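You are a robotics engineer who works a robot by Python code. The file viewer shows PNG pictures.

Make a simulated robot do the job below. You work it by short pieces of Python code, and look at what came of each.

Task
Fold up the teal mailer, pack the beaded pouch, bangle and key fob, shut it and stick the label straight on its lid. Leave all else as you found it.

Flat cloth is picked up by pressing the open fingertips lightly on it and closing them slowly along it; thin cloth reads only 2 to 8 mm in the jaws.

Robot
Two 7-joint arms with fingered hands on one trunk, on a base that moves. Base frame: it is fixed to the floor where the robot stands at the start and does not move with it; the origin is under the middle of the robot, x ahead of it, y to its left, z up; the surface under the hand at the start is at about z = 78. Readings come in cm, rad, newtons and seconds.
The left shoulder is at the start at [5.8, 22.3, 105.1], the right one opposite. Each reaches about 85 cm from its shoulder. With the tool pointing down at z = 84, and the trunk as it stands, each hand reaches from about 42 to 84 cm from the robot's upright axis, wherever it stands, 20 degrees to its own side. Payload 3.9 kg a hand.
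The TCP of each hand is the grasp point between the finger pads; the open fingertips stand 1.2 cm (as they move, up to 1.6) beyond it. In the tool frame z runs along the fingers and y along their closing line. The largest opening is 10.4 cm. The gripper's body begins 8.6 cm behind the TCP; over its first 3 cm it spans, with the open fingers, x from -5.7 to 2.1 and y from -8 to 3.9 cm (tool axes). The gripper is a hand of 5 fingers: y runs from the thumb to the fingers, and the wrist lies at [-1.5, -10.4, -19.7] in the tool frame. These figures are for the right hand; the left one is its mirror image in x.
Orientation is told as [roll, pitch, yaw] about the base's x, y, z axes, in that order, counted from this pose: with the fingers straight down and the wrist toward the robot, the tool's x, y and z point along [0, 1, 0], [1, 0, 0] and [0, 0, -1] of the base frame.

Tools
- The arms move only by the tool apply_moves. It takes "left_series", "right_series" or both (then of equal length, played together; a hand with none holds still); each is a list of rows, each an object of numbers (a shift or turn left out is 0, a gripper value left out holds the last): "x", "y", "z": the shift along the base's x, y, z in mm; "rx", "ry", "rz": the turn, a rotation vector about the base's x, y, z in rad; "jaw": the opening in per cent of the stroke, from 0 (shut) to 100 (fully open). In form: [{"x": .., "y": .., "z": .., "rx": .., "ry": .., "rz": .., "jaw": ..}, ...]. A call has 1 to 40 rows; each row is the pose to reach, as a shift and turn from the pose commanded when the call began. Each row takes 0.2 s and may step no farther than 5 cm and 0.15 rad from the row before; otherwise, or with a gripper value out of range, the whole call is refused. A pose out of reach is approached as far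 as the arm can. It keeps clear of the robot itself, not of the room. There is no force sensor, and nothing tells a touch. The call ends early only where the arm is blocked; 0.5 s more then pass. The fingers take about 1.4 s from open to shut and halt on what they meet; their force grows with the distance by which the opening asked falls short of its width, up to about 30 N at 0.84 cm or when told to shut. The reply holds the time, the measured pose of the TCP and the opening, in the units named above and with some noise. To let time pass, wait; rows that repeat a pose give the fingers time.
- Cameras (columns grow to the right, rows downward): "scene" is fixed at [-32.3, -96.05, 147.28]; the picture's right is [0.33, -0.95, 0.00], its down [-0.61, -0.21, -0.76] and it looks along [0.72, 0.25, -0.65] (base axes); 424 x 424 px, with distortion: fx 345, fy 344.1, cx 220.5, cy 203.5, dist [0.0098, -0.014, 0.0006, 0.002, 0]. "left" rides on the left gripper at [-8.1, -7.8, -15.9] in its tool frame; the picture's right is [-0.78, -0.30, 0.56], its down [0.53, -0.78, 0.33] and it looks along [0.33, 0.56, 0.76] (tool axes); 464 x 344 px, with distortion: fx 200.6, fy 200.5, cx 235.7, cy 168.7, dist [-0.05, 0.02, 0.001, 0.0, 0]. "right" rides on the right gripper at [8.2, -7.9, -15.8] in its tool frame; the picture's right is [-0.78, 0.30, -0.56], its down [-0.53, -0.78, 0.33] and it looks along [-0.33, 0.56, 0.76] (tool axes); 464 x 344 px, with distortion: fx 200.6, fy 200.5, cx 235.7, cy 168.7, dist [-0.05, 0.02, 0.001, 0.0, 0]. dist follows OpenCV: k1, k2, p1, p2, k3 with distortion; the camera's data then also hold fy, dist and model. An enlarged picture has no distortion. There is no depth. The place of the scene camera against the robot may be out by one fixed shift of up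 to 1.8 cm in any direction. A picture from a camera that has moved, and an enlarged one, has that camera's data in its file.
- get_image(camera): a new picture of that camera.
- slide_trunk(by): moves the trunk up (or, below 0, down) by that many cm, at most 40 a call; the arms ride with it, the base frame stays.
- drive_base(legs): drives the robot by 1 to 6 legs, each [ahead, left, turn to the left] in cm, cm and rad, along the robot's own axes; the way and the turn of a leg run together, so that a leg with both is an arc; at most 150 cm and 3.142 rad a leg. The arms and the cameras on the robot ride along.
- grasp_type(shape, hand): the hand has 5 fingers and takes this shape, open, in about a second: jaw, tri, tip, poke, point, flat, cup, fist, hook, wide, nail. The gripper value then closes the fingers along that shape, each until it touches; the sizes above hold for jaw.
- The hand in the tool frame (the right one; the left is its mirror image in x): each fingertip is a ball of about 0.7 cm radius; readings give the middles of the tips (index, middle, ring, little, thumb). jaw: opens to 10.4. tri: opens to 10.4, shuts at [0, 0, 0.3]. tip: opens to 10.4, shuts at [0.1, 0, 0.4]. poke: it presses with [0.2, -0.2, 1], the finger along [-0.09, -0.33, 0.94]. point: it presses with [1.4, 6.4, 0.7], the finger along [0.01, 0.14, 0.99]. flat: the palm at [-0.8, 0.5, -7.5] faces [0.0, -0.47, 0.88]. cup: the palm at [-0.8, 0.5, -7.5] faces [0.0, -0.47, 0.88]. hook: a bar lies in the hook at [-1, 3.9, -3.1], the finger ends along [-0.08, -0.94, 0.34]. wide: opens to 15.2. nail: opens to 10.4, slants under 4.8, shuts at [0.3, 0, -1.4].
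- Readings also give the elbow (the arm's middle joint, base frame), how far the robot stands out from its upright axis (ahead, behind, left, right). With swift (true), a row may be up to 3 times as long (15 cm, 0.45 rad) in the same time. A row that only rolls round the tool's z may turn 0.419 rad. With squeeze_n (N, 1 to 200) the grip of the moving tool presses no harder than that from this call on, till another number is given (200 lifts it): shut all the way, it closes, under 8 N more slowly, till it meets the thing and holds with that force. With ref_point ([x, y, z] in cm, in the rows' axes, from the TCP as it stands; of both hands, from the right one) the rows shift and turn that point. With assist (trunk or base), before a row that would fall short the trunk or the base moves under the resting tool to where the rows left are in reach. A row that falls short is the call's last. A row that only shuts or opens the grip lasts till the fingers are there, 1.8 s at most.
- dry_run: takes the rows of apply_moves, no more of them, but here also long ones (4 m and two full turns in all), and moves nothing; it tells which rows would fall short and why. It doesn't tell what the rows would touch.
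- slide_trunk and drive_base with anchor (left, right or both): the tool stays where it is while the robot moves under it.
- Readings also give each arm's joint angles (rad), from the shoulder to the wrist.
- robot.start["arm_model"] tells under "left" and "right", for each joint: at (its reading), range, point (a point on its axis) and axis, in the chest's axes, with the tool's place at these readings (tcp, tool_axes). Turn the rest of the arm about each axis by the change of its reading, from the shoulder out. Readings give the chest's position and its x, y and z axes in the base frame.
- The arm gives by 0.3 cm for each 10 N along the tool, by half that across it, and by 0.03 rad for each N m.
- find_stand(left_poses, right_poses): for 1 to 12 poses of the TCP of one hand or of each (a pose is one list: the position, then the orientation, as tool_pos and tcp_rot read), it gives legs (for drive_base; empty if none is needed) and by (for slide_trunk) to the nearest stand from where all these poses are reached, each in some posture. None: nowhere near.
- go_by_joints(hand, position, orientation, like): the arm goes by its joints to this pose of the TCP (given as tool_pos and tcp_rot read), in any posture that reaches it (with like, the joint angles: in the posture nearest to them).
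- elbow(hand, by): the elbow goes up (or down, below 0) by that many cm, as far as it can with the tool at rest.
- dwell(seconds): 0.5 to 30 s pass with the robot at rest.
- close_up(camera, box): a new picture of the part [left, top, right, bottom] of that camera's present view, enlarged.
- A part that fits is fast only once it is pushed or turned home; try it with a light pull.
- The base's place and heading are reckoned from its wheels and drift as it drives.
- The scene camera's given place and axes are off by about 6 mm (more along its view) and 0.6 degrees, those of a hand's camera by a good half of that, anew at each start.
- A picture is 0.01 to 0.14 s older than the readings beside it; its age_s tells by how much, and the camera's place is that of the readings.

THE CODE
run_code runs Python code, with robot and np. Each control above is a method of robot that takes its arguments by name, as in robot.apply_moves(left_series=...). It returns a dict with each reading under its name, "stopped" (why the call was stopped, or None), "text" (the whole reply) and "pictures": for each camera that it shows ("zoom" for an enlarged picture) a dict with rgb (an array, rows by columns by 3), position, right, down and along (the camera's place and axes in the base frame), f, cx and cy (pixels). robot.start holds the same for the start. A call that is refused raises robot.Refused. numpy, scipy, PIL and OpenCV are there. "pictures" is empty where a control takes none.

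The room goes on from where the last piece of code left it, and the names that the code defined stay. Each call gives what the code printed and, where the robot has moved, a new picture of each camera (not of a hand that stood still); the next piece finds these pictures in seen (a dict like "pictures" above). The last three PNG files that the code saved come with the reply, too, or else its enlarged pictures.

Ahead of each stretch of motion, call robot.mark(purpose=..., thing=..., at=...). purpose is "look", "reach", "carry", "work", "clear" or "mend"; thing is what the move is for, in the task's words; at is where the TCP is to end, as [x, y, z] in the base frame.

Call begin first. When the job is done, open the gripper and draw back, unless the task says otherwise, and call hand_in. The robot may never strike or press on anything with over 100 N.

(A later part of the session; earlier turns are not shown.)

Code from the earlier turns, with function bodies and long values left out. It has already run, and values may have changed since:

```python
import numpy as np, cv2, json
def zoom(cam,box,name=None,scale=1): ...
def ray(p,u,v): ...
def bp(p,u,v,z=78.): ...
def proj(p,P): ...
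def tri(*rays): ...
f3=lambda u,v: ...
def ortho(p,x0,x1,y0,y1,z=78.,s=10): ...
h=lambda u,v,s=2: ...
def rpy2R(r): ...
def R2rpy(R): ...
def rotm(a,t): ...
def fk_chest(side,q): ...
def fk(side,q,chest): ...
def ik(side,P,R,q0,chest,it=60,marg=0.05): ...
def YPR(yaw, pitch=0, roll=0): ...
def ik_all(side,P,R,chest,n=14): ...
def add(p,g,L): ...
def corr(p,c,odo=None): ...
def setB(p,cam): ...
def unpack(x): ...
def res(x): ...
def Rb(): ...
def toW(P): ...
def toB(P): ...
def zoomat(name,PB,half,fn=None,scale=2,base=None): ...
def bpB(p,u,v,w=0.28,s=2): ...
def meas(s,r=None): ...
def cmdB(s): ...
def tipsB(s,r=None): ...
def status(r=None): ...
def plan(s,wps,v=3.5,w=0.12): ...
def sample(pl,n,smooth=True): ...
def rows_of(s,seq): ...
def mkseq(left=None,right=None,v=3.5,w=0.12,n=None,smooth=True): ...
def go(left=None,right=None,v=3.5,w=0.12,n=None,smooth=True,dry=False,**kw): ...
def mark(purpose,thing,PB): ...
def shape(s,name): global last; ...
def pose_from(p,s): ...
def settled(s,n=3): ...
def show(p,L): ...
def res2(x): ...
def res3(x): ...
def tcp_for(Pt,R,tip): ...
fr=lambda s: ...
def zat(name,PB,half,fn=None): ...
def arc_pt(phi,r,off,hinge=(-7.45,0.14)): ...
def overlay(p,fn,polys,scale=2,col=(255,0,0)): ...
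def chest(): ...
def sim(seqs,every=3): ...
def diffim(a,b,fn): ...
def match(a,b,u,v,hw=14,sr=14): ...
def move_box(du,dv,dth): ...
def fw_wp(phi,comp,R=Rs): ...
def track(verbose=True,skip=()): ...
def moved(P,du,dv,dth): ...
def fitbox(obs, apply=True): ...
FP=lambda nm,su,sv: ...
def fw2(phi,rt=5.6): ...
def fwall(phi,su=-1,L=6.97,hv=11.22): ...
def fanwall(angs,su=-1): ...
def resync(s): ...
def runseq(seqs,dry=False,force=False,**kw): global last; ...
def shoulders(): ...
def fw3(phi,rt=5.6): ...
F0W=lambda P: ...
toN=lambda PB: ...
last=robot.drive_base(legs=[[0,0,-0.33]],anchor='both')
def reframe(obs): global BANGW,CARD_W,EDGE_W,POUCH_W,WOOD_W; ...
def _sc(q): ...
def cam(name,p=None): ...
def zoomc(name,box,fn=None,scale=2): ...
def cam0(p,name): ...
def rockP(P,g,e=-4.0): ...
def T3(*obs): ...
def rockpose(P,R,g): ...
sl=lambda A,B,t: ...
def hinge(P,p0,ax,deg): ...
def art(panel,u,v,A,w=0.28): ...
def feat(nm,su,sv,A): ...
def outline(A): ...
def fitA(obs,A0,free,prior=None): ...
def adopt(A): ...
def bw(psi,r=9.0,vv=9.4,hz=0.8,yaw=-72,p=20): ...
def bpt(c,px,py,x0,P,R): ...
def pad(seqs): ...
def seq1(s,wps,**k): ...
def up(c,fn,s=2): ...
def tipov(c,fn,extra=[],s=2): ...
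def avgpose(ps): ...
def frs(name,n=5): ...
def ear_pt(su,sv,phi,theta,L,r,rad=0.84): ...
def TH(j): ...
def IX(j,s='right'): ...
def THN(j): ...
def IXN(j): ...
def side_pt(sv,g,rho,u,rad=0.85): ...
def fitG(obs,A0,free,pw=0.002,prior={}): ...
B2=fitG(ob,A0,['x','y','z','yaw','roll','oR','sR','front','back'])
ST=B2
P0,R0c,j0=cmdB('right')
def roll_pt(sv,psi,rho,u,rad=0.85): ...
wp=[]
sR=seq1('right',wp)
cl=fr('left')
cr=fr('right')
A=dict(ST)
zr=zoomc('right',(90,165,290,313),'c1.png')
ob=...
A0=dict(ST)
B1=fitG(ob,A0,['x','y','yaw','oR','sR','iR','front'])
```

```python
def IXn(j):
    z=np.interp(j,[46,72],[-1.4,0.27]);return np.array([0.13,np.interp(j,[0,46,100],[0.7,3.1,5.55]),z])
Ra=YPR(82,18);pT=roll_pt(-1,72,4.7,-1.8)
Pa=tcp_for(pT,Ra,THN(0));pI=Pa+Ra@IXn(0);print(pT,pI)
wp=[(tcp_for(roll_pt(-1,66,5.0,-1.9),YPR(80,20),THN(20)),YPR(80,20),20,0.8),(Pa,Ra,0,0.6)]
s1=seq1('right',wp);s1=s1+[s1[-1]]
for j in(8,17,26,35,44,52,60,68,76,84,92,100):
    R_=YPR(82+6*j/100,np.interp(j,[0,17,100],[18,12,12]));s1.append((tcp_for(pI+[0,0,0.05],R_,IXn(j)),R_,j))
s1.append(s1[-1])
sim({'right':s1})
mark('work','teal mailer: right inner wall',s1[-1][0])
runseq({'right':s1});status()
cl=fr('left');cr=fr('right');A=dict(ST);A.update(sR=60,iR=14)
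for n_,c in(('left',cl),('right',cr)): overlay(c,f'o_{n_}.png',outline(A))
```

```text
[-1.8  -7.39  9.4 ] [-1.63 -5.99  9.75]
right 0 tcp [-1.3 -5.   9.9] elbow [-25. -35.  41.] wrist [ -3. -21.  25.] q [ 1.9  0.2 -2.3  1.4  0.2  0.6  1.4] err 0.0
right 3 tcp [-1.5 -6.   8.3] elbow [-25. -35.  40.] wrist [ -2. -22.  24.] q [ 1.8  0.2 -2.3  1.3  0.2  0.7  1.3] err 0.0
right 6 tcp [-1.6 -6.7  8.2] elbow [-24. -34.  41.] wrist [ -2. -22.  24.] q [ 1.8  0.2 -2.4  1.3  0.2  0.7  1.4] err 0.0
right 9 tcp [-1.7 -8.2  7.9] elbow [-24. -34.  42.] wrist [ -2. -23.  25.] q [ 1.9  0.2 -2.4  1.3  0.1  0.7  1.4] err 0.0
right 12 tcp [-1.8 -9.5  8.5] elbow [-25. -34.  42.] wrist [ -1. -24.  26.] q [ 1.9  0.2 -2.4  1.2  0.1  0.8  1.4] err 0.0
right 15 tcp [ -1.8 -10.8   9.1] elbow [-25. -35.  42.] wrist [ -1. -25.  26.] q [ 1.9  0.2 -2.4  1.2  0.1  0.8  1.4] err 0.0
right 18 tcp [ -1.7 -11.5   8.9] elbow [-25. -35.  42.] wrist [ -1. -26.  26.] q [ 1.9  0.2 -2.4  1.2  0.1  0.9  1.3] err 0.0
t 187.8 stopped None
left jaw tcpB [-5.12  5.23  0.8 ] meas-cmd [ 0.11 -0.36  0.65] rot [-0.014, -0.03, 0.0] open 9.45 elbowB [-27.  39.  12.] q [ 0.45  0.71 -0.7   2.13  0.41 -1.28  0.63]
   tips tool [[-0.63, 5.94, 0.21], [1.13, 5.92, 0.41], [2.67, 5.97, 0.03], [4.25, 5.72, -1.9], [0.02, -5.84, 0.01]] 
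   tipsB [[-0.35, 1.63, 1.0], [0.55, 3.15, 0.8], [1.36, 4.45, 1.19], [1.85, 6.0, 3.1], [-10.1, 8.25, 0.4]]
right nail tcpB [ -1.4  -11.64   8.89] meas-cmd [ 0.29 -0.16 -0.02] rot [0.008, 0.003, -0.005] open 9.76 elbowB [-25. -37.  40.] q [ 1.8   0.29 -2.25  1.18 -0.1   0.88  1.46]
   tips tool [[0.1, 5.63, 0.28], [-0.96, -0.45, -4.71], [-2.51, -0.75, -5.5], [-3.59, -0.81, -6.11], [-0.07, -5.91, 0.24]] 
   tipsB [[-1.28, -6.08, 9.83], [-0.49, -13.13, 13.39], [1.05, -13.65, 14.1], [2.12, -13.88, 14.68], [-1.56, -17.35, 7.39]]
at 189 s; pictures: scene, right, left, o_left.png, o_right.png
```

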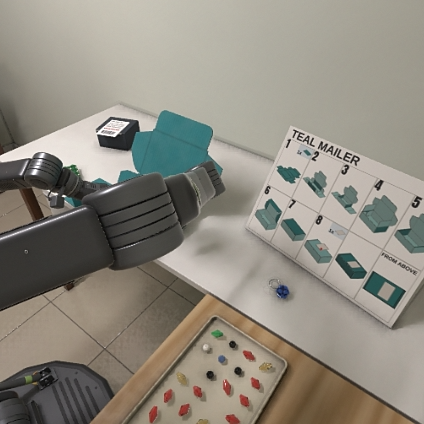

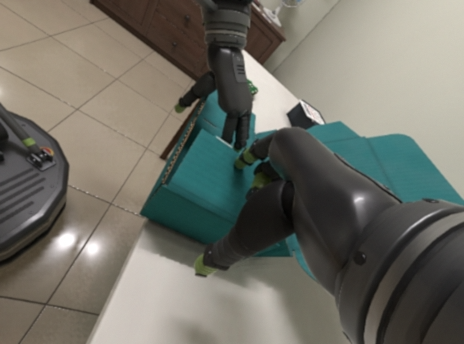

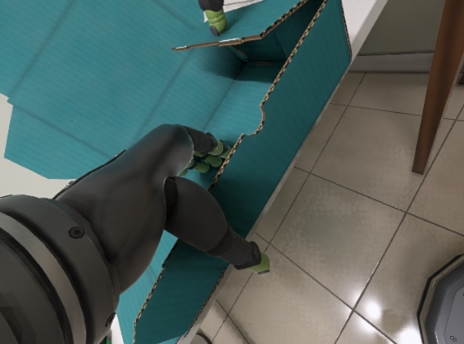

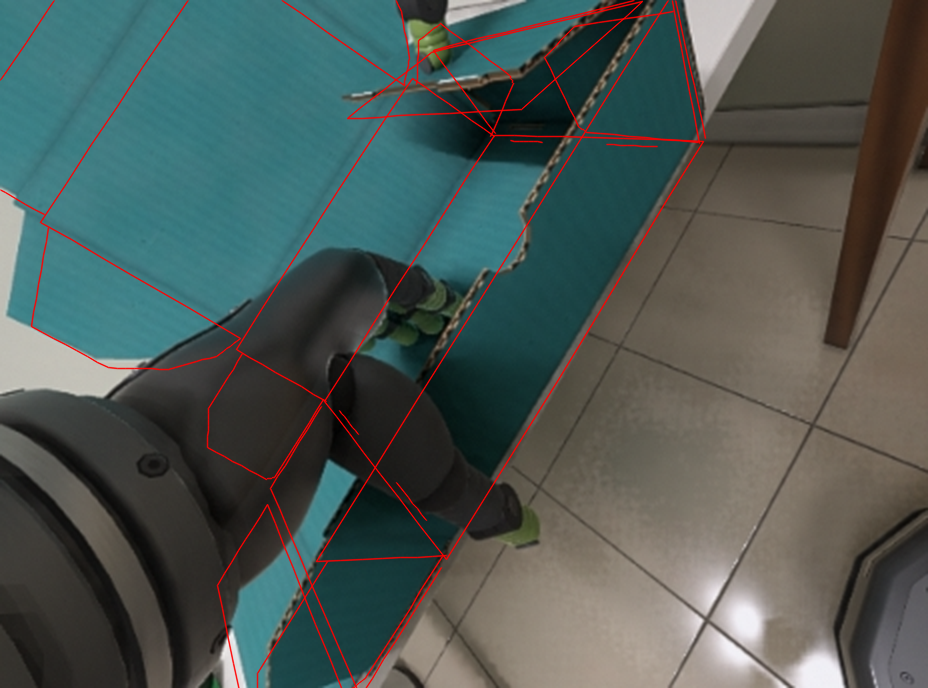

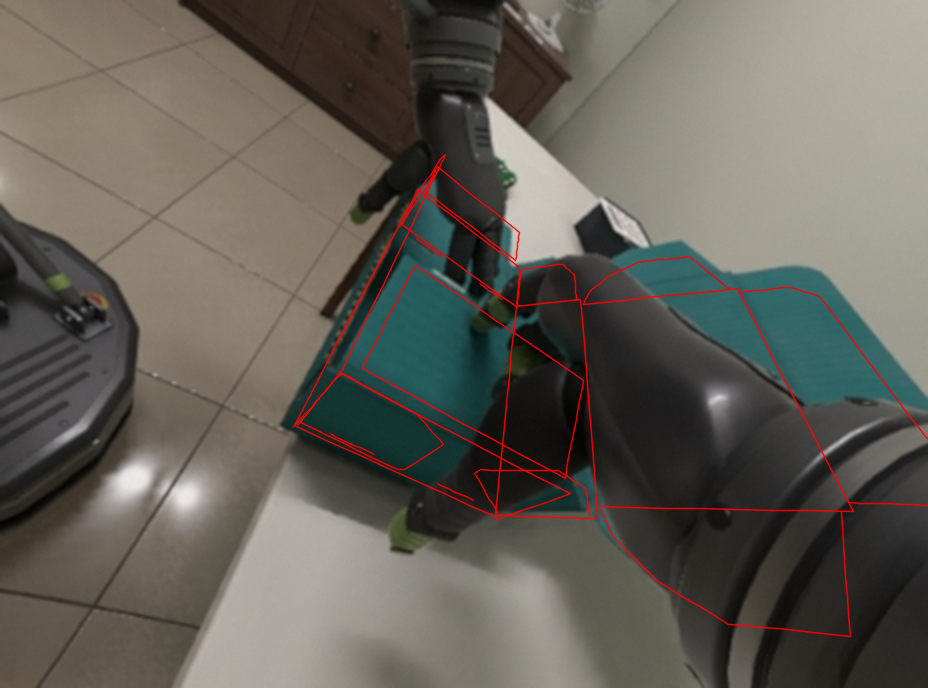

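```python
mark('work','teal mailer: right inner wall',(-1.0,-9.3,8.0))
shape('right','jaw')
pI=np.array([-1.75,-5.95,9.5]);s1=[]
P0,R0c,_=cmdB('right');pI0=P0+R0c@IX(100);print(pI0)
for k in np.linspace(0,1,7)[1:]:
    R_=YPR(88,12+15*min(1,k*1.3));j=100-42*k;s1.append((tcp_for(pI0+(pI-pI0)*k,R_,IX(j)),R_,j))
runseq({'right':s1});status()
def lid_hook(al,v,R_,j,dep=2.6):
    a=np.radians(al);ut=7.42+27.9*np.sin(a);wt=0.14+27.9*np.cos(a)
    u=max(ut+0.6,7.42+(wt-dep)*np.tan(a)+0.85/np.cos(a));return tcp_for((u,v,wt-dep),R_,IX(j,'left'))
Rl=YPR(-8,0);Pl,Rl0,_=cmdB('left')
wp=[(Pl+[-0.3,0.3,2],Rl0,100,1.2),(Pl+[-1.2,2.5,9],Rl0,100,3),((4,5,24),YPR(-18,8),80,4.2),((17.5,2.5,27.5),Rl,62,4),(lid_hook(33,1,Rl,60)+[1.3,0,2.8],Rl,60,2.5),(lid_hook(33,1,Rl,60)+[1.2,0,0],Rl,60,1.8)]
sL=seq1('left',wp);sim({'left':sL});runseq({'left':sL},dry=True)
cl=fr('left');cr=fr('right')
for n_,c in(('left',cl),('right',cr)): overlay(c,f'o_{n_}.png',outline(A))
```

```text
[-2.09 -5.61  9.78]
t 193.4 stopped None
left jaw tcpB [-5.15  5.26  0.82] meas-cmd [ 0.08 -0.34  0.67] rot [-0.014, -0.03, 0.001] open 9.47 elbowB [-27.  39.  12.] q [ 0.45  0.71 -0.7   2.13  0.4  -1.28  0.63]
   tips tool [[-0.63, 5.94, 0.21], [1.13, 5.92, 0.41], [2.67, 5.97, 0.03], [4.25, 5.72, -1.9], [-0.08, -5.97, 0.09]] 
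   tipsB [[-0.38, 1.66, 1.02], [0.52, 3.17, 0.82], [1.33, 4.48, 1.21], [1.82, 6.03, 3.12], [-10.29, 8.25, 0.33]]
right jaw tcpB [-1.14 -9.66  8.5 ] meas-cmd [ 0.13 -0.22  0.36] rot [0.008, -0.005, 0.002] open 5.87 elbowB [-26. -38.  34.] q [ 1.61  0.33 -2.08  1.07 -0.    0.98  1.29]
   tips tool [[0.55, 3.69, 0.43], [-1.15, 3.57, 0.29], [-2.78, 3.81, 0.01], [-4.25, 4.01, -1.2], [0.06, -3.88, 0.3]] 
   tipsB [[-1.58, -6.17, 9.82], [0.11, -6.4, 9.9], [1.74, -6.37, 10.26], [3.19, -6.8, 11.44], [-1.3, -12.96, 6.45]]
left 0 tcp [-5.3  5.6  0.5] elbow [-27.  39.  12.] wrist [-14.  13.  20.] q [ 0.5  0.7 -0.7  2.1  0.4 -1.3  0.6] err 0.0
left 3 tcp [-6.3  7.6  6.7] elbow [-26.  41.  15.] wrist [-15.  15.  26.] q [ 0.5  0.8 -0.6  2.3  0.6 -1.4  0.6] err 0.0
left 6 tcp [-2.9  7.  17.3] elbow [-20.  37.  18.] wrist [-13.  13.  36.] q [ 0.8  0.7 -0.6  2.2  0.7 -1.7  0.7] err 0.0
left 9 tcp [ 6.4  4.5 25. ] elbow [-14.  30.  23.] wrist [-5.  9. 43.] q [ 1.1  0.5 -0.6  1.9  0.6 -1.8  0.7] err 0.0
left 12 tcp [17.6  2.5 27.5] elbow [-11.  23.  30.] wrist [ 8.  5. 47.] q [ 1.4  0.3 -0.7  1.2  0.6 -1.7  0.5] err 0.0
left 15 tcp [20.8  2.1 22.2] elbow [-11.  22.  29.] wrist [11.  5. 42.] q [ 1.4  0.3 -0.7  1.   0.5 -1.5  0.5] err 0.0
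left 16 tcp [20.7  2.1 21.3] elbow [-11.  22.  28.] wrist [11.  5. 41.] q [ 1.4  0.3 -0.7  1.1  0.5 -1.5  0.5] err 0.0
DRY 17 every row is in reach
at 195 s; pictures: scene, right, o_left.png, o_right.png
```

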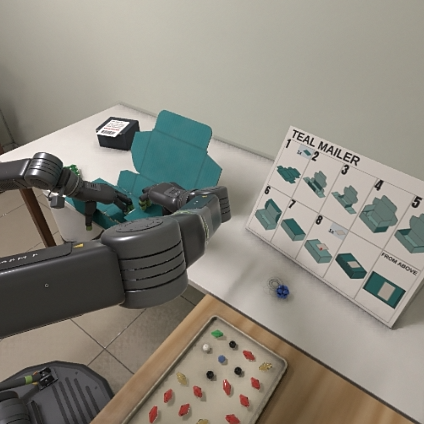

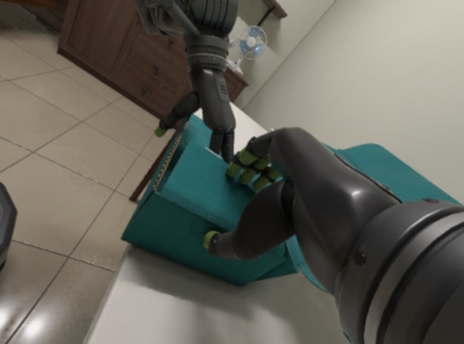

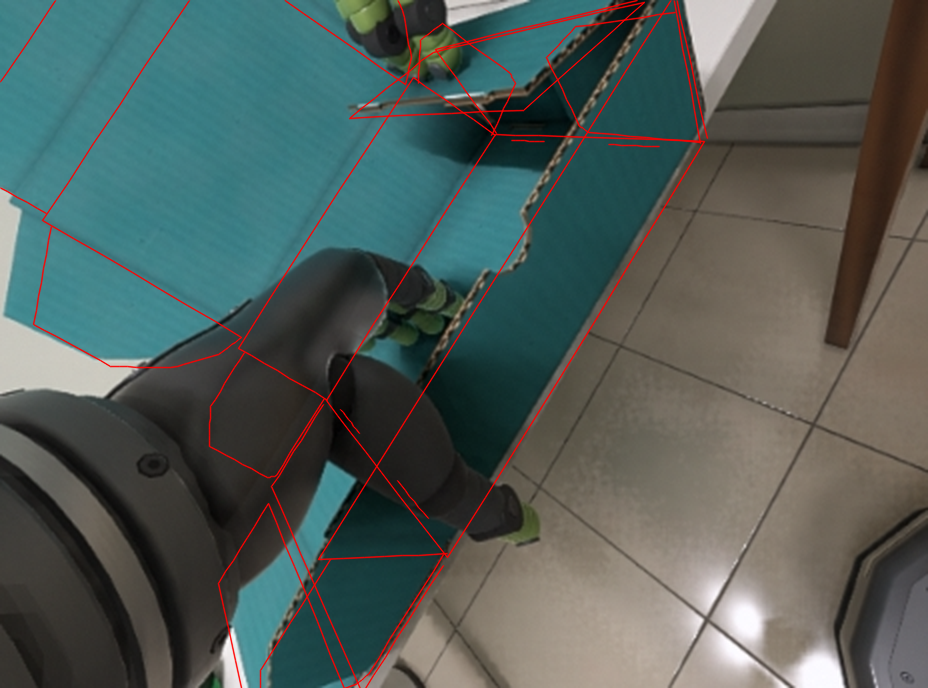

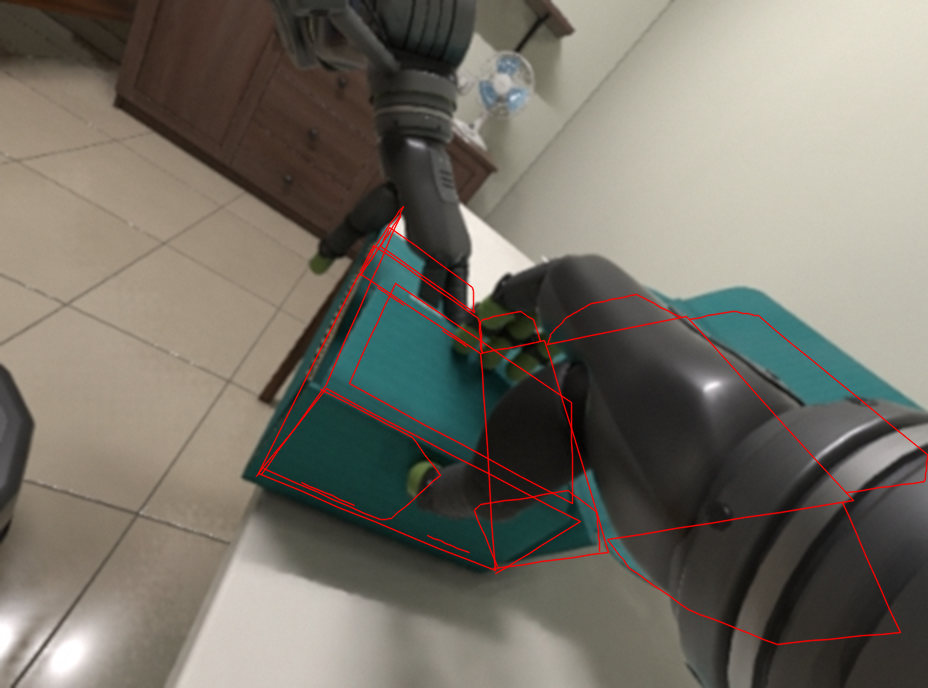

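```python
mark('reach','teal mailer: lid (hold back wall upright)',sL[-1][0])
runseq({'left':sL});status()
cl=fr('left');cr=fr('right');zs=zoomc('scene',(100,70,260,250));A['back']=57
for n_,c in(('left',cl),('right',cr),('scene',zs)): overlay(c,f'o_{n_}.png',outline(A))
```

```text
t 200.4 stopped None
left jaw tcpB [20.62  2.08 21.38] meas-cmd [-0.1  -0.05  0.08] rot [0.001, -0.004, -0.002] open 6.24 elbowB [-11.  22.  28.] q [ 1.34  0.28 -0.67  1.09  0.51 -1.51  0.51]
   tips tool [[-0.61, 3.78, 0.41], [1.1, 3.71, 0.37], [2.8, 3.88, -0.03], [4.22, 4.17, -1.24], [0.02, -4.01, 0.35]] 
   tipsB [[24.27, 0.94, 20.99], [24.44, 2.64, 21.03], [24.85, 4.3, 21.44], [25.33, 5.67, 22.65], [16.65, 2.66, 21.02]]
right jaw tcpB [-0.99 -9.57  8.22] meas-cmd [ 0.28 -0.13  0.08] rot [0.008, -0.004, 0.002] open 5.95 elbowB [-26. -38.  34.] q [ 1.62  0.34 -2.08  1.09 -0.    0.97  1.29]
   tips tool [[0.55, 3.69, 0.43], [-1.09, 3.87, 0.35], [-2.78, 3.81, 0.01], [-4.25, 4.01, -1.2], [0.01, -3.84, 0.28]] 
   tipsB [[-1.43, -6.08, 9.54], [0.21, -6.01, 9.7], [1.89, -6.28, 9.98], [3.34, -6.71, 11.15], [-1.1, -12.85, 6.21]]
at 200 s; pictures: scene, left, o_left.png, o_right.png, o_scene.png
```

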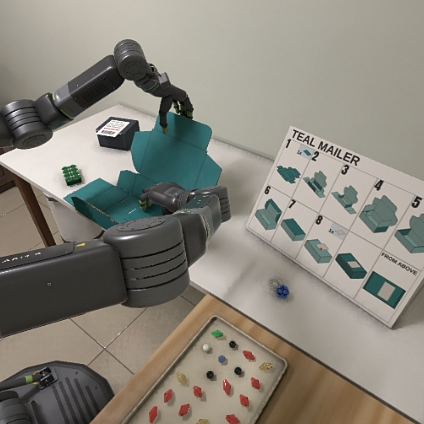

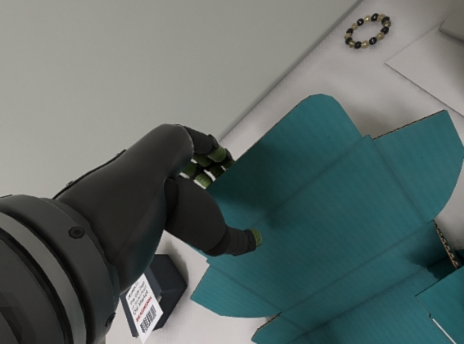

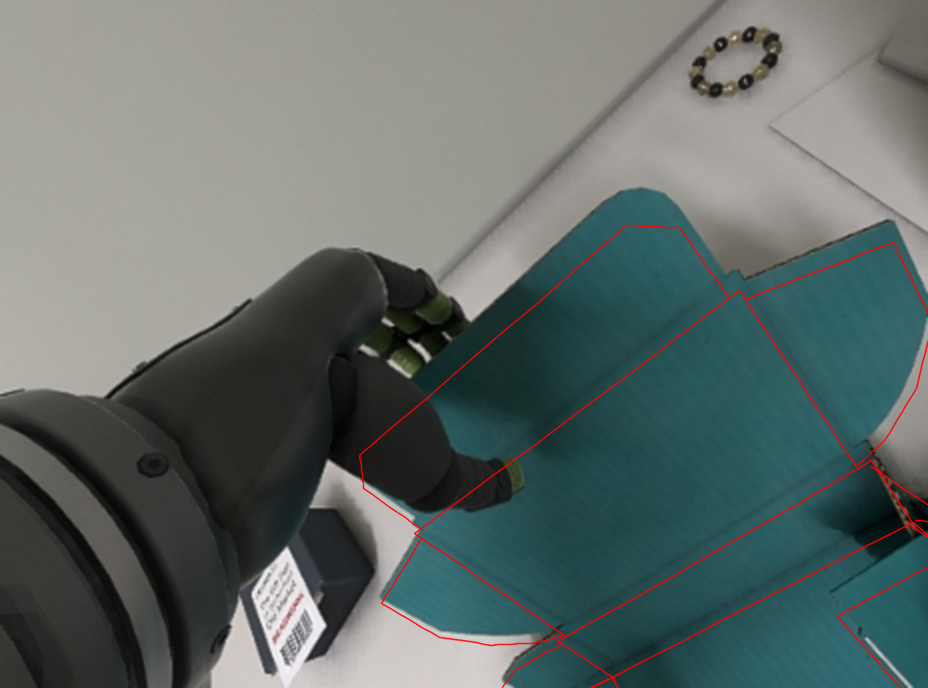

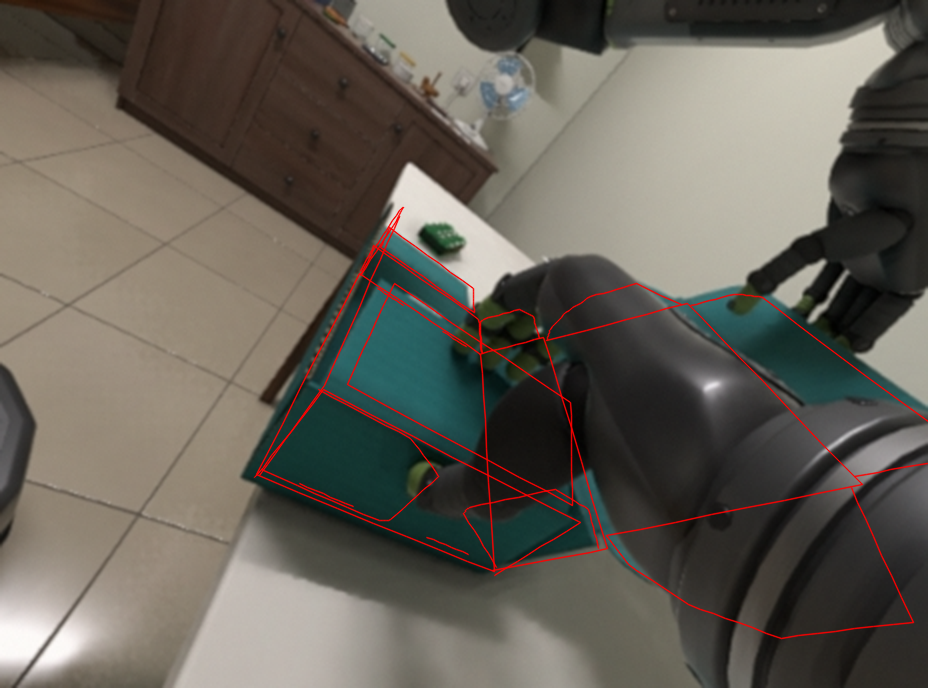

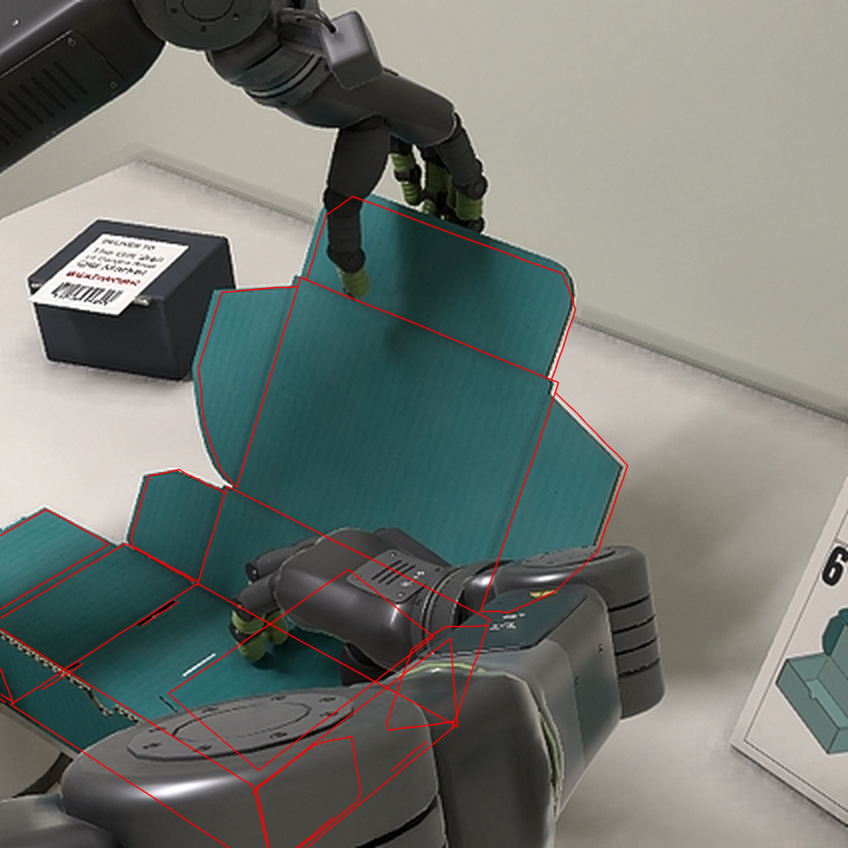

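```python
PB1=cl
wp=[(lid_hook(al,1,Rl,60),Rl,60,vv) for al,vv in((31,1.2),(24,1.8),(16,1.8),(9,1.5),(3,1.0))]
sL=seq1('left',wp)
mark('work','teal mailer: back wall upright',sL[-1][0])
runseq({'left':sL});status()
cl=fr('left');cr=fr('right');zs=zoomc('scene',(90,70,250,260));A['back']=87
for n_,c in(('left',cl),('right',cr),('scene',zs)): overlay(c,f'o_{n_}.png',outline(A))
```

```text
t 203.9 stopped None
left jaw tcpB [ 5.87  2.12 25.8 ] meas-cmd [-0.03 -0.01  0.03] rot [-0.001, -0.004, -0.002] open 6.26 elbowB [-12.  27.  27.] q [ 1.28  0.45 -0.73  1.77  0.67 -1.92  0.86]
   tips tool [[-0.57, 3.93, 0.41], [1.1, 3.71, 0.37], [2.8, 3.88, -0.03], [4.22, 4.17, -1.24], [0.02, -4.01, 0.35]] 
   tipsB [[9.68, 1.0, 25.41], [9.7, 2.68, 25.45], [10.11, 4.34, 25.85], [10.59, 5.71, 27.06], [1.91, 2.7, 25.44]]
right jaw tcpB [-0.81 -9.47  8.03] meas-cmd [ 0.46 -0.03 -0.11] rot [0.004, -0.001, 0.002] open 5.93 elbowB [-26. -38.  34.] q [ 1.62  0.34 -2.08  1.09 -0.01  0.97  1.3 ]
   tips tool [[0.55, 3.69, 0.43], [-1.09, 3.72, 0.38], [-2.78, 3.81, 0.01], [-4.25, 4.01, -1.2], [0.01, -3.84, 0.28]] 
   tipsB [[-1.25, -5.98, 9.34], [0.39, -6.03, 9.4], [2.07, -6.17, 9.77], [3.53, -6.6, 10.94], [-0.93, -12.76, 6.03]]
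at 204 s; pictures: scene, left, o_left.png, o_right.png, o_scene.png
```

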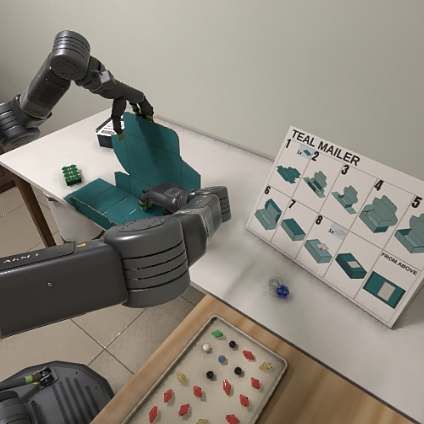

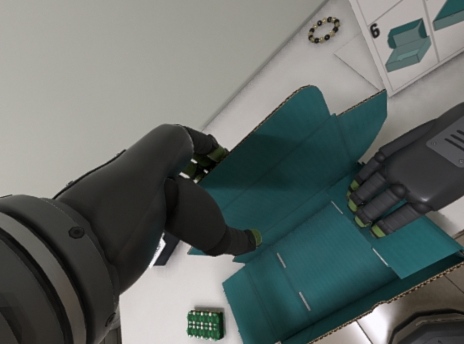

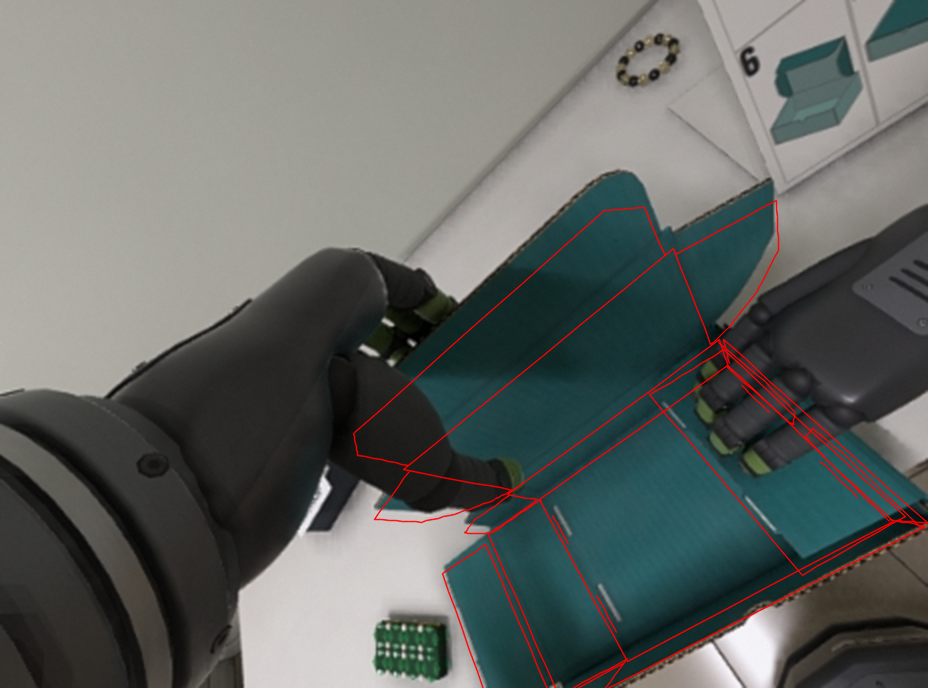

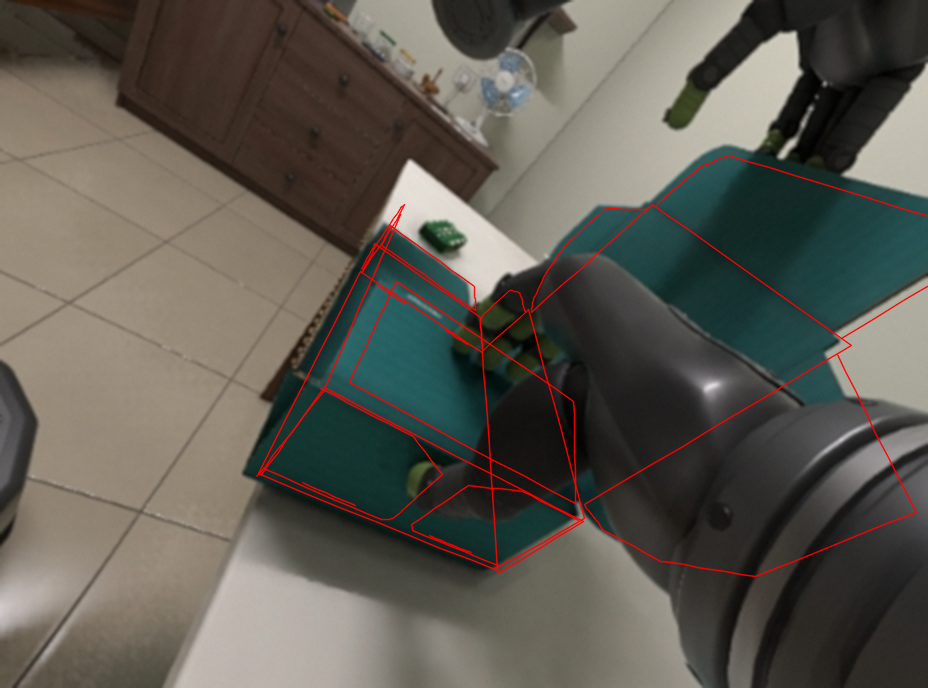

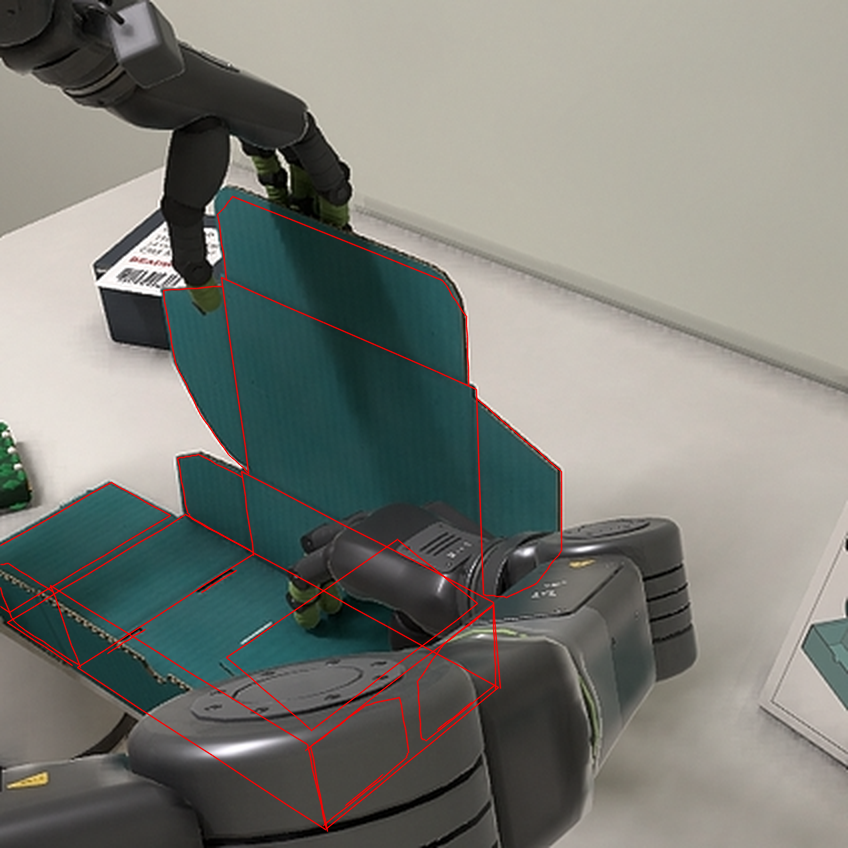

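```python
PB2=cl
def in_pt(sv,psi,u,rho=4.8,rad=0.85):
    g=np.radians(psi);return np.array([u,sv*(10.8-rho*np.sin(g)+rad*np.cos(g)),7.14+rho*np.cos(g)+rad*np.sin(g)])
def roll_wp(sv,ps,p,u,yaw,vT=12.6,s='right'):
    pI=in_pt(sv,ps,u);sep=(vT-abs(pI[1]))/np.cos(np.radians(p));j=max(0,(sep-1.5)/0.104);R_=YPR(yaw,p);return (tcp_for(pI,R_,IX(j,s)),R_,j,0.8)
wp=[roll_wp(-1,ps,p,-1.75,88) for ps,p in((90,20),(110,11),(135,-3),(155,-10))]
for w_ in wp: print(w_[0].round(2),round(w_[2]))
sR=seq1('right',wp,w=0.07);sim({'right':sR})
mark('work','teal mailer: right inner wall',sR[-1][0])
runseq({'right':sR});status()
cl=fr('left');cr=fr('right');A.update(sR=90,iR=65,front=83)
for n_,c in(('left',cl),('right',cr)): overlay(c,f'o_{n_}.png',outline(A))
zl=zoomc('left',(300,150,464,320),'c1.png')
```

```text
[-1.27 -9.4   7.15] 53
[-1.27 -9.34  6.03] 50
[-1.25 -9.65  4.87] 41
[ -1.23 -10.21   3.91] 30
right 0 tcp [-1.3 -9.4  7.9] elbow [-26. -38.  35.] wrist [ -0. -27.  21.] q [ 1.6  0.3 -2.1  1.1 -0.   0.9  1.3] err 0.0
right 3 tcp [-1.3 -9.4  6.4] elbow [-24. -36.  37.] wrist [ -0. -24.  23.] q [ 1.7  0.3 -2.2  1.1 -0.1  0.8  1.4] err 0.0
right 6 tcp [-1.3 -9.5  5.4] elbow [-23. -33.  40.] wrist [ -0. -21.  25.] q [ 1.8  0.2 -2.3  1.2 -0.2  0.8  1.6] err 0.0
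right 9 tcp [ -1.2 -10.    4.2] elbow [-23. -29.  42.] wrist [  0. -18.  25.] q [ 1.9  0.  -2.5  1.2 -0.2  0.8  1.7] err 0.0
right 10 tcp [ -1.2 -10.2   3.9] elbow [-22. -28.  42.] wrist [  0. -17.  25.] q [ 1.9  0.  -2.5  1.2 -0.2  0.8  1.7] err 0.0
t 206.6 stopped None
left jaw tcpB [ 5.88  2.16 25.94] meas-cmd [-0.02  0.03  0.17] rot [-0.0, -0.003, -0.002] open 6.26 elbowB [-12.  27.  26.] q [ 1.28  0.44 -0.73  1.77  0.67 -1.92  0.86]
   tips tool [[-0.57, 3.93, 0.41], [1.1, 3.71, 0.37], [2.8, 3.88, -0.03], [4.22, 4.17, -1.24], [0.02, -4.01, 0.35]] 
   tipsB [[9.69, 1.04, 25.55], [9.71, 2.73, 25.59], [10.11, 4.39, 25.99], [10.6, 5.75, 27.2], [1.91, 2.74, 25.58]]
right jaw tcpB [ -0.92 -10.19   3.95] meas-cmd [0.31 0.02 0.04] rot [0.002, -0.0, 0.002] open 3.16 elbowB [-23. -30.  40.] q [ 1.82  0.07 -2.33  1.14 -0.48  0.81  1.85]
   tips tool [[0.64, 2.3, 0.31], [-1.11, 2.49, 0.33], [-2.78, 2.4, -0.02], [-4.19, 2.28, -1.19], [0.12, -2.05, 0.23]] 
   tipsB [[-1.49, -7.96, 3.25], [0.27, -7.83, 3.2], [1.94, -7.92, 3.56], [3.35, -7.88, 4.73], [-1.11, -12.24, 4.08]]
at 207 s; pictures: scene, right, o_left.png, o_right.png, c1.png
```

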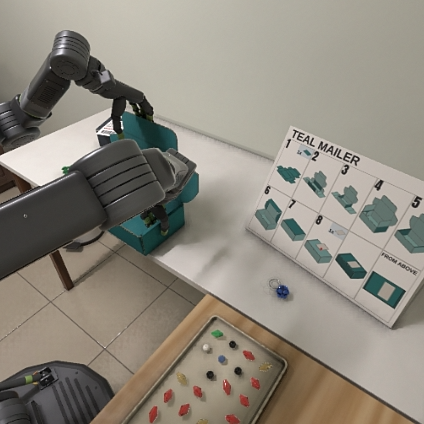

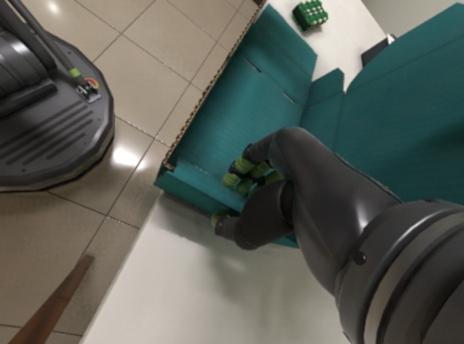

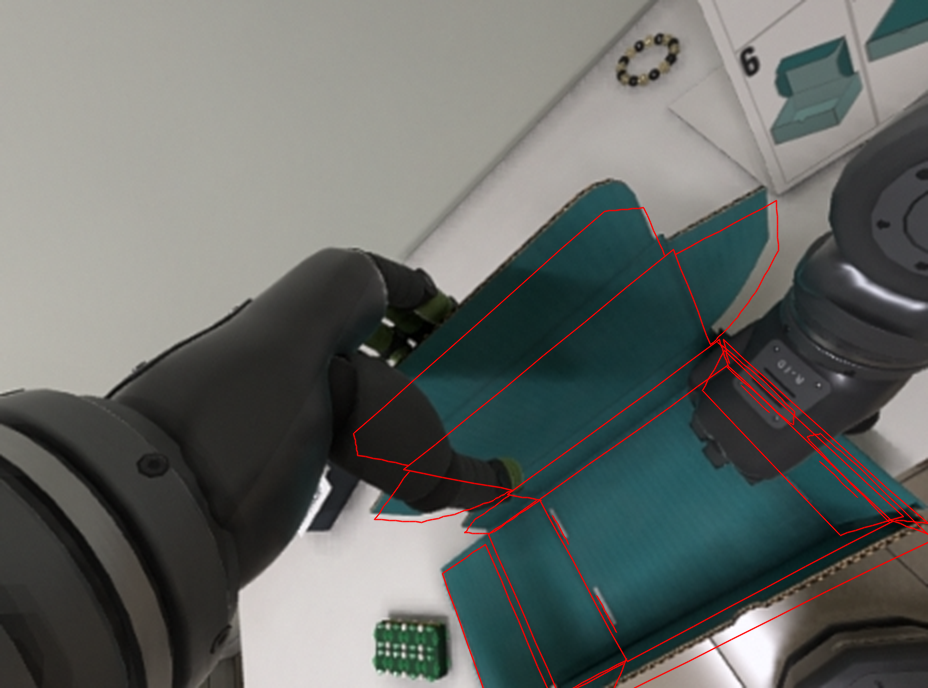

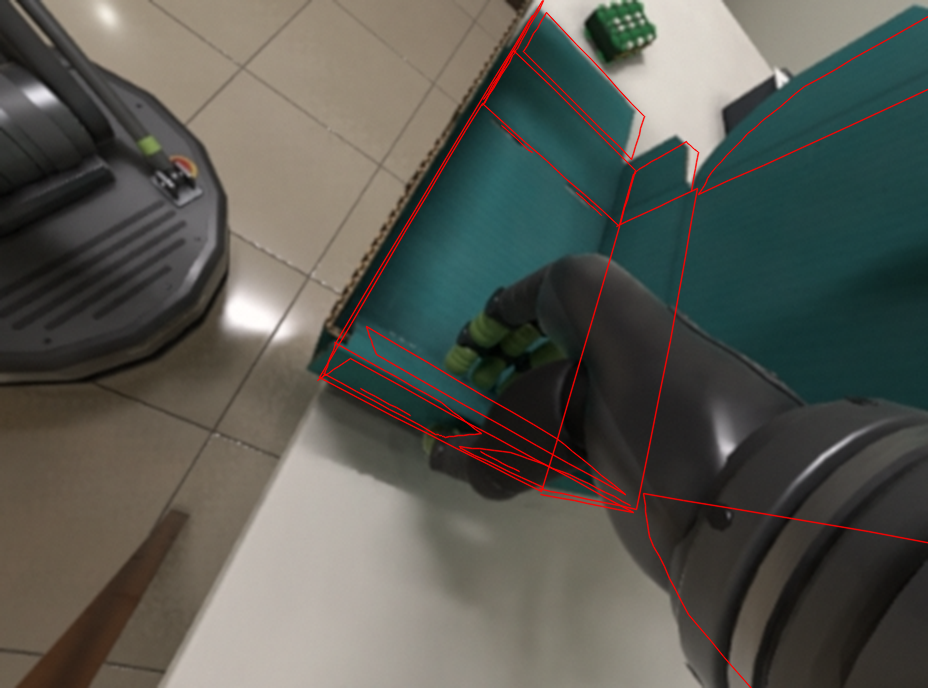

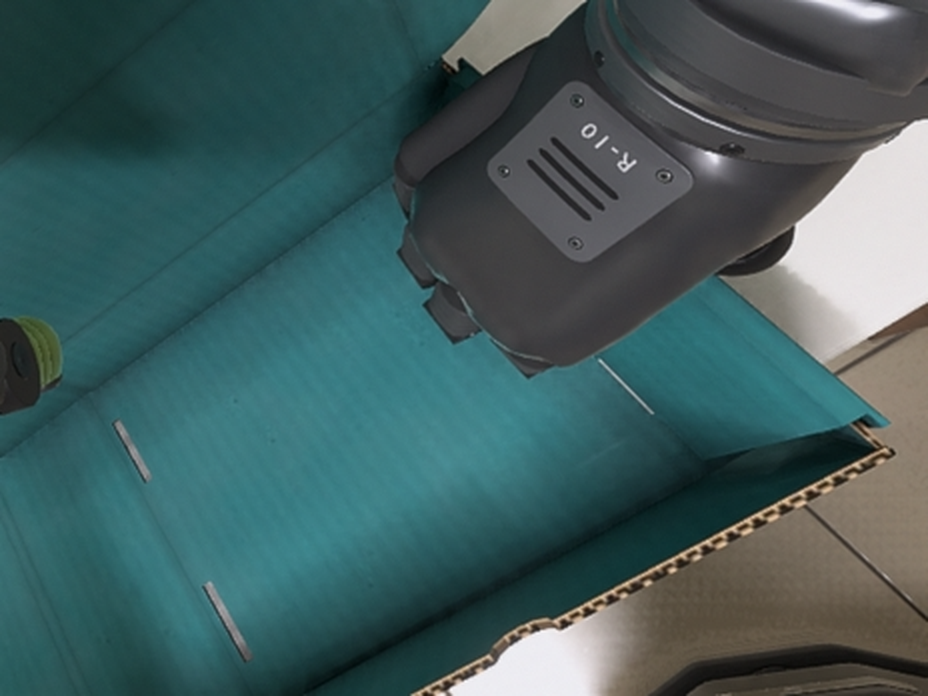

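```python
R_=YPR(88,-10)
sR=seq1('right',[((-1.25,-10.6,3.3),R_,18,0.5),((-1.25,-11.0,2.9),R_,9,0.4)])
sR+= [(sR[-1][0],R_,0),(sR[-1][0],R_,0)]
mark('work','teal mailer: right tabs into slots',sR[-1][0])
runseq({'right':sR},squeeze_n=20);status();print(last['text'][-400:])
cl=fr('left');cr=fr('right');A.update(sR=90,iR=90,front=89)
zl=zoomc('left',(340,170,464,290),'c1.png');zr=zoomc('right',(140,140,300,260),'c2.png')
```

```text
t 208.6 stopped None
left jaw tcpB [ 5.82  2.19 25.93] meas-cmd [-0.09  0.07  0.16] rot [-0.001, -0.004, -0.002] open 6.26 elbowB [-12.  27.  26.] q [ 1.29  0.44 -0.73  1.77  0.67 -1.93  0.86]
   tips tool [[-0.57, 3.93, 0.41], [1.1, 3.71, 0.37], [2.8, 3.88, -0.03], [4.22, 4.17, -1.24], [0.02, -4.01, 0.35]] 
   tipsB [[9.63, 1.07, 25.54], [9.65, 2.76, 25.58], [10.05, 4.42, 25.98], [10.53, 5.78, 27.19], [1.85, 2.78, 25.57]]
right jaw tcpB [ -0.87 -10.88   3.46] meas-cmd [0.38 0.12 0.56] rot [0.007, -0.002, -0.001] open 2.4 elbowB [-23. -31.  39.] q [ 1.78  0.13 -2.23  1.14 -0.61  0.84  1.9 ]
   tips tool [[0.5, 1.75, 0.32], [-1.13, 1.83, 0.19], [-2.78, 1.82, 0.0], [-4.33, 1.62, -1.2], [0.03, -1.2, 0.11]] 
   tipsB [[-1.31, -9.19, 2.86], [0.33, -9.15, 2.98], [1.97, -9.18, 3.17], [3.52, -9.24, 4.39], [-0.94, -12.08, 3.56]]
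 -2.229, 1.14, -0.614, 0.836, 1.899]
right_elbow: [-3.13, -73.29, 116.84]
right joints allow a turn about the tool's z of: [0.524, -0.698]
trunk travel left (down, up): [-25.4, 13.7]
robot x, y, heading: [-20.58, -33.65, -0.56]
stands out: [62.0, 39.3, 42.9, 32.7]
chest position: [-20.76, -32.94, 113.64]
chest axes: [[0.8438, -0.5317, -0.0726], [0.5331, 0.8461, -0.0007], [0.0618, -0.0381, 0.9974]]
at 209 s; pictures: scene, right, c1.png, c2.png
```

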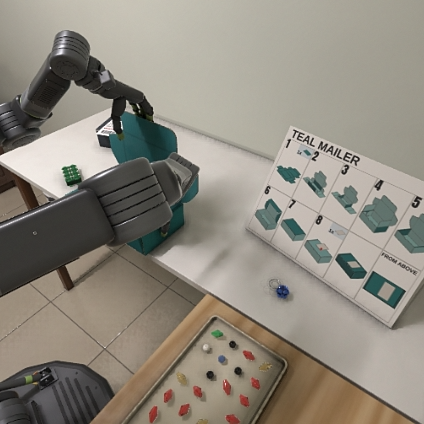

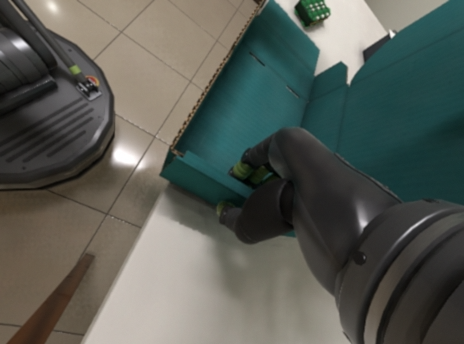

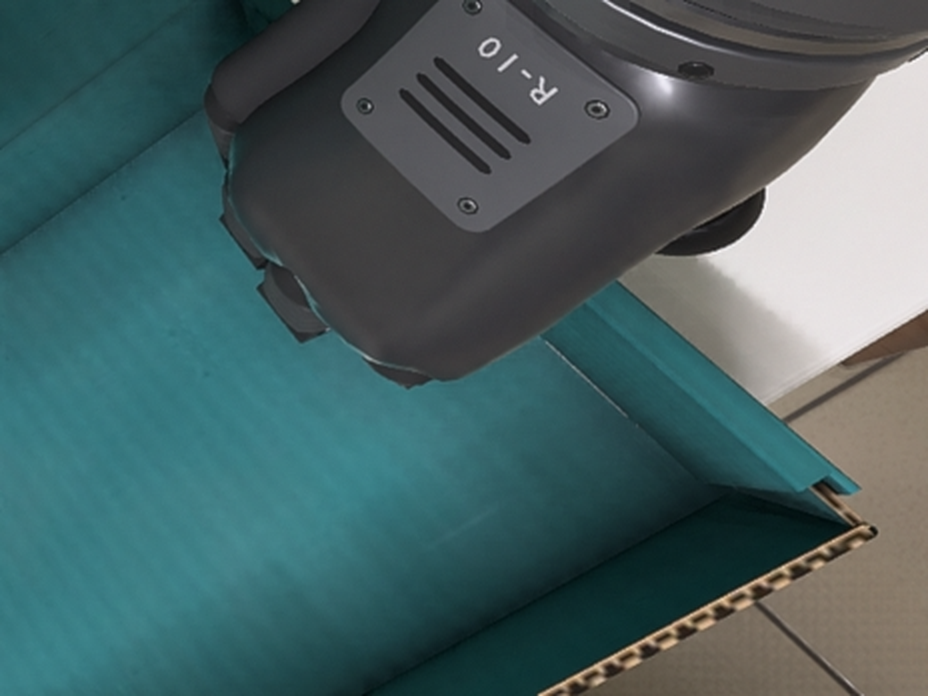

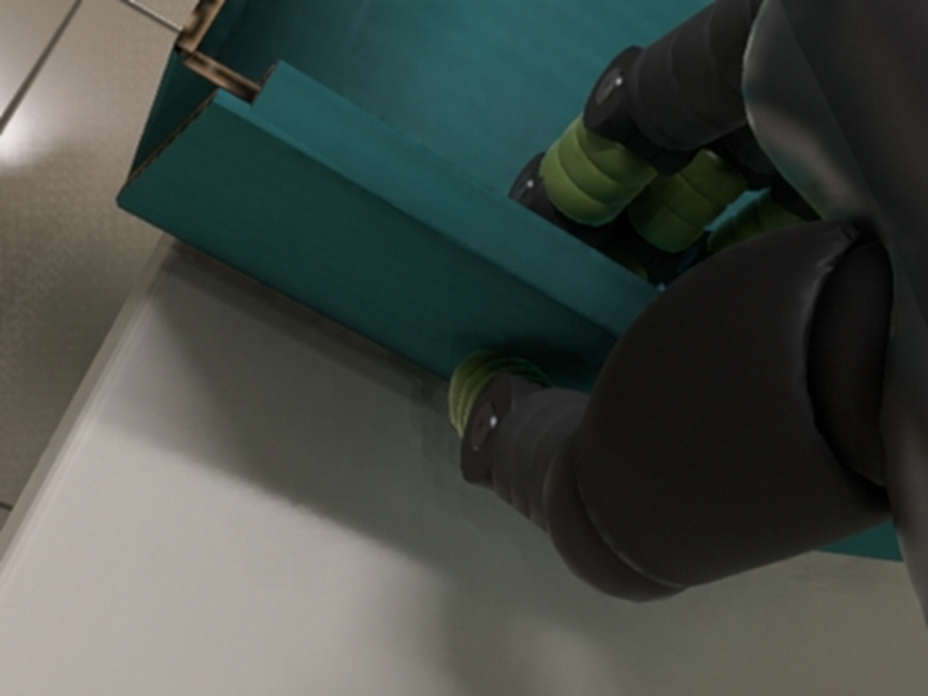

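```python
zl2=zoomc('left',(250,190,464,344),'c1.png');up(cl,'c2.png')
```

```text
at 209 s; pictures: c1.png, c2.png
```

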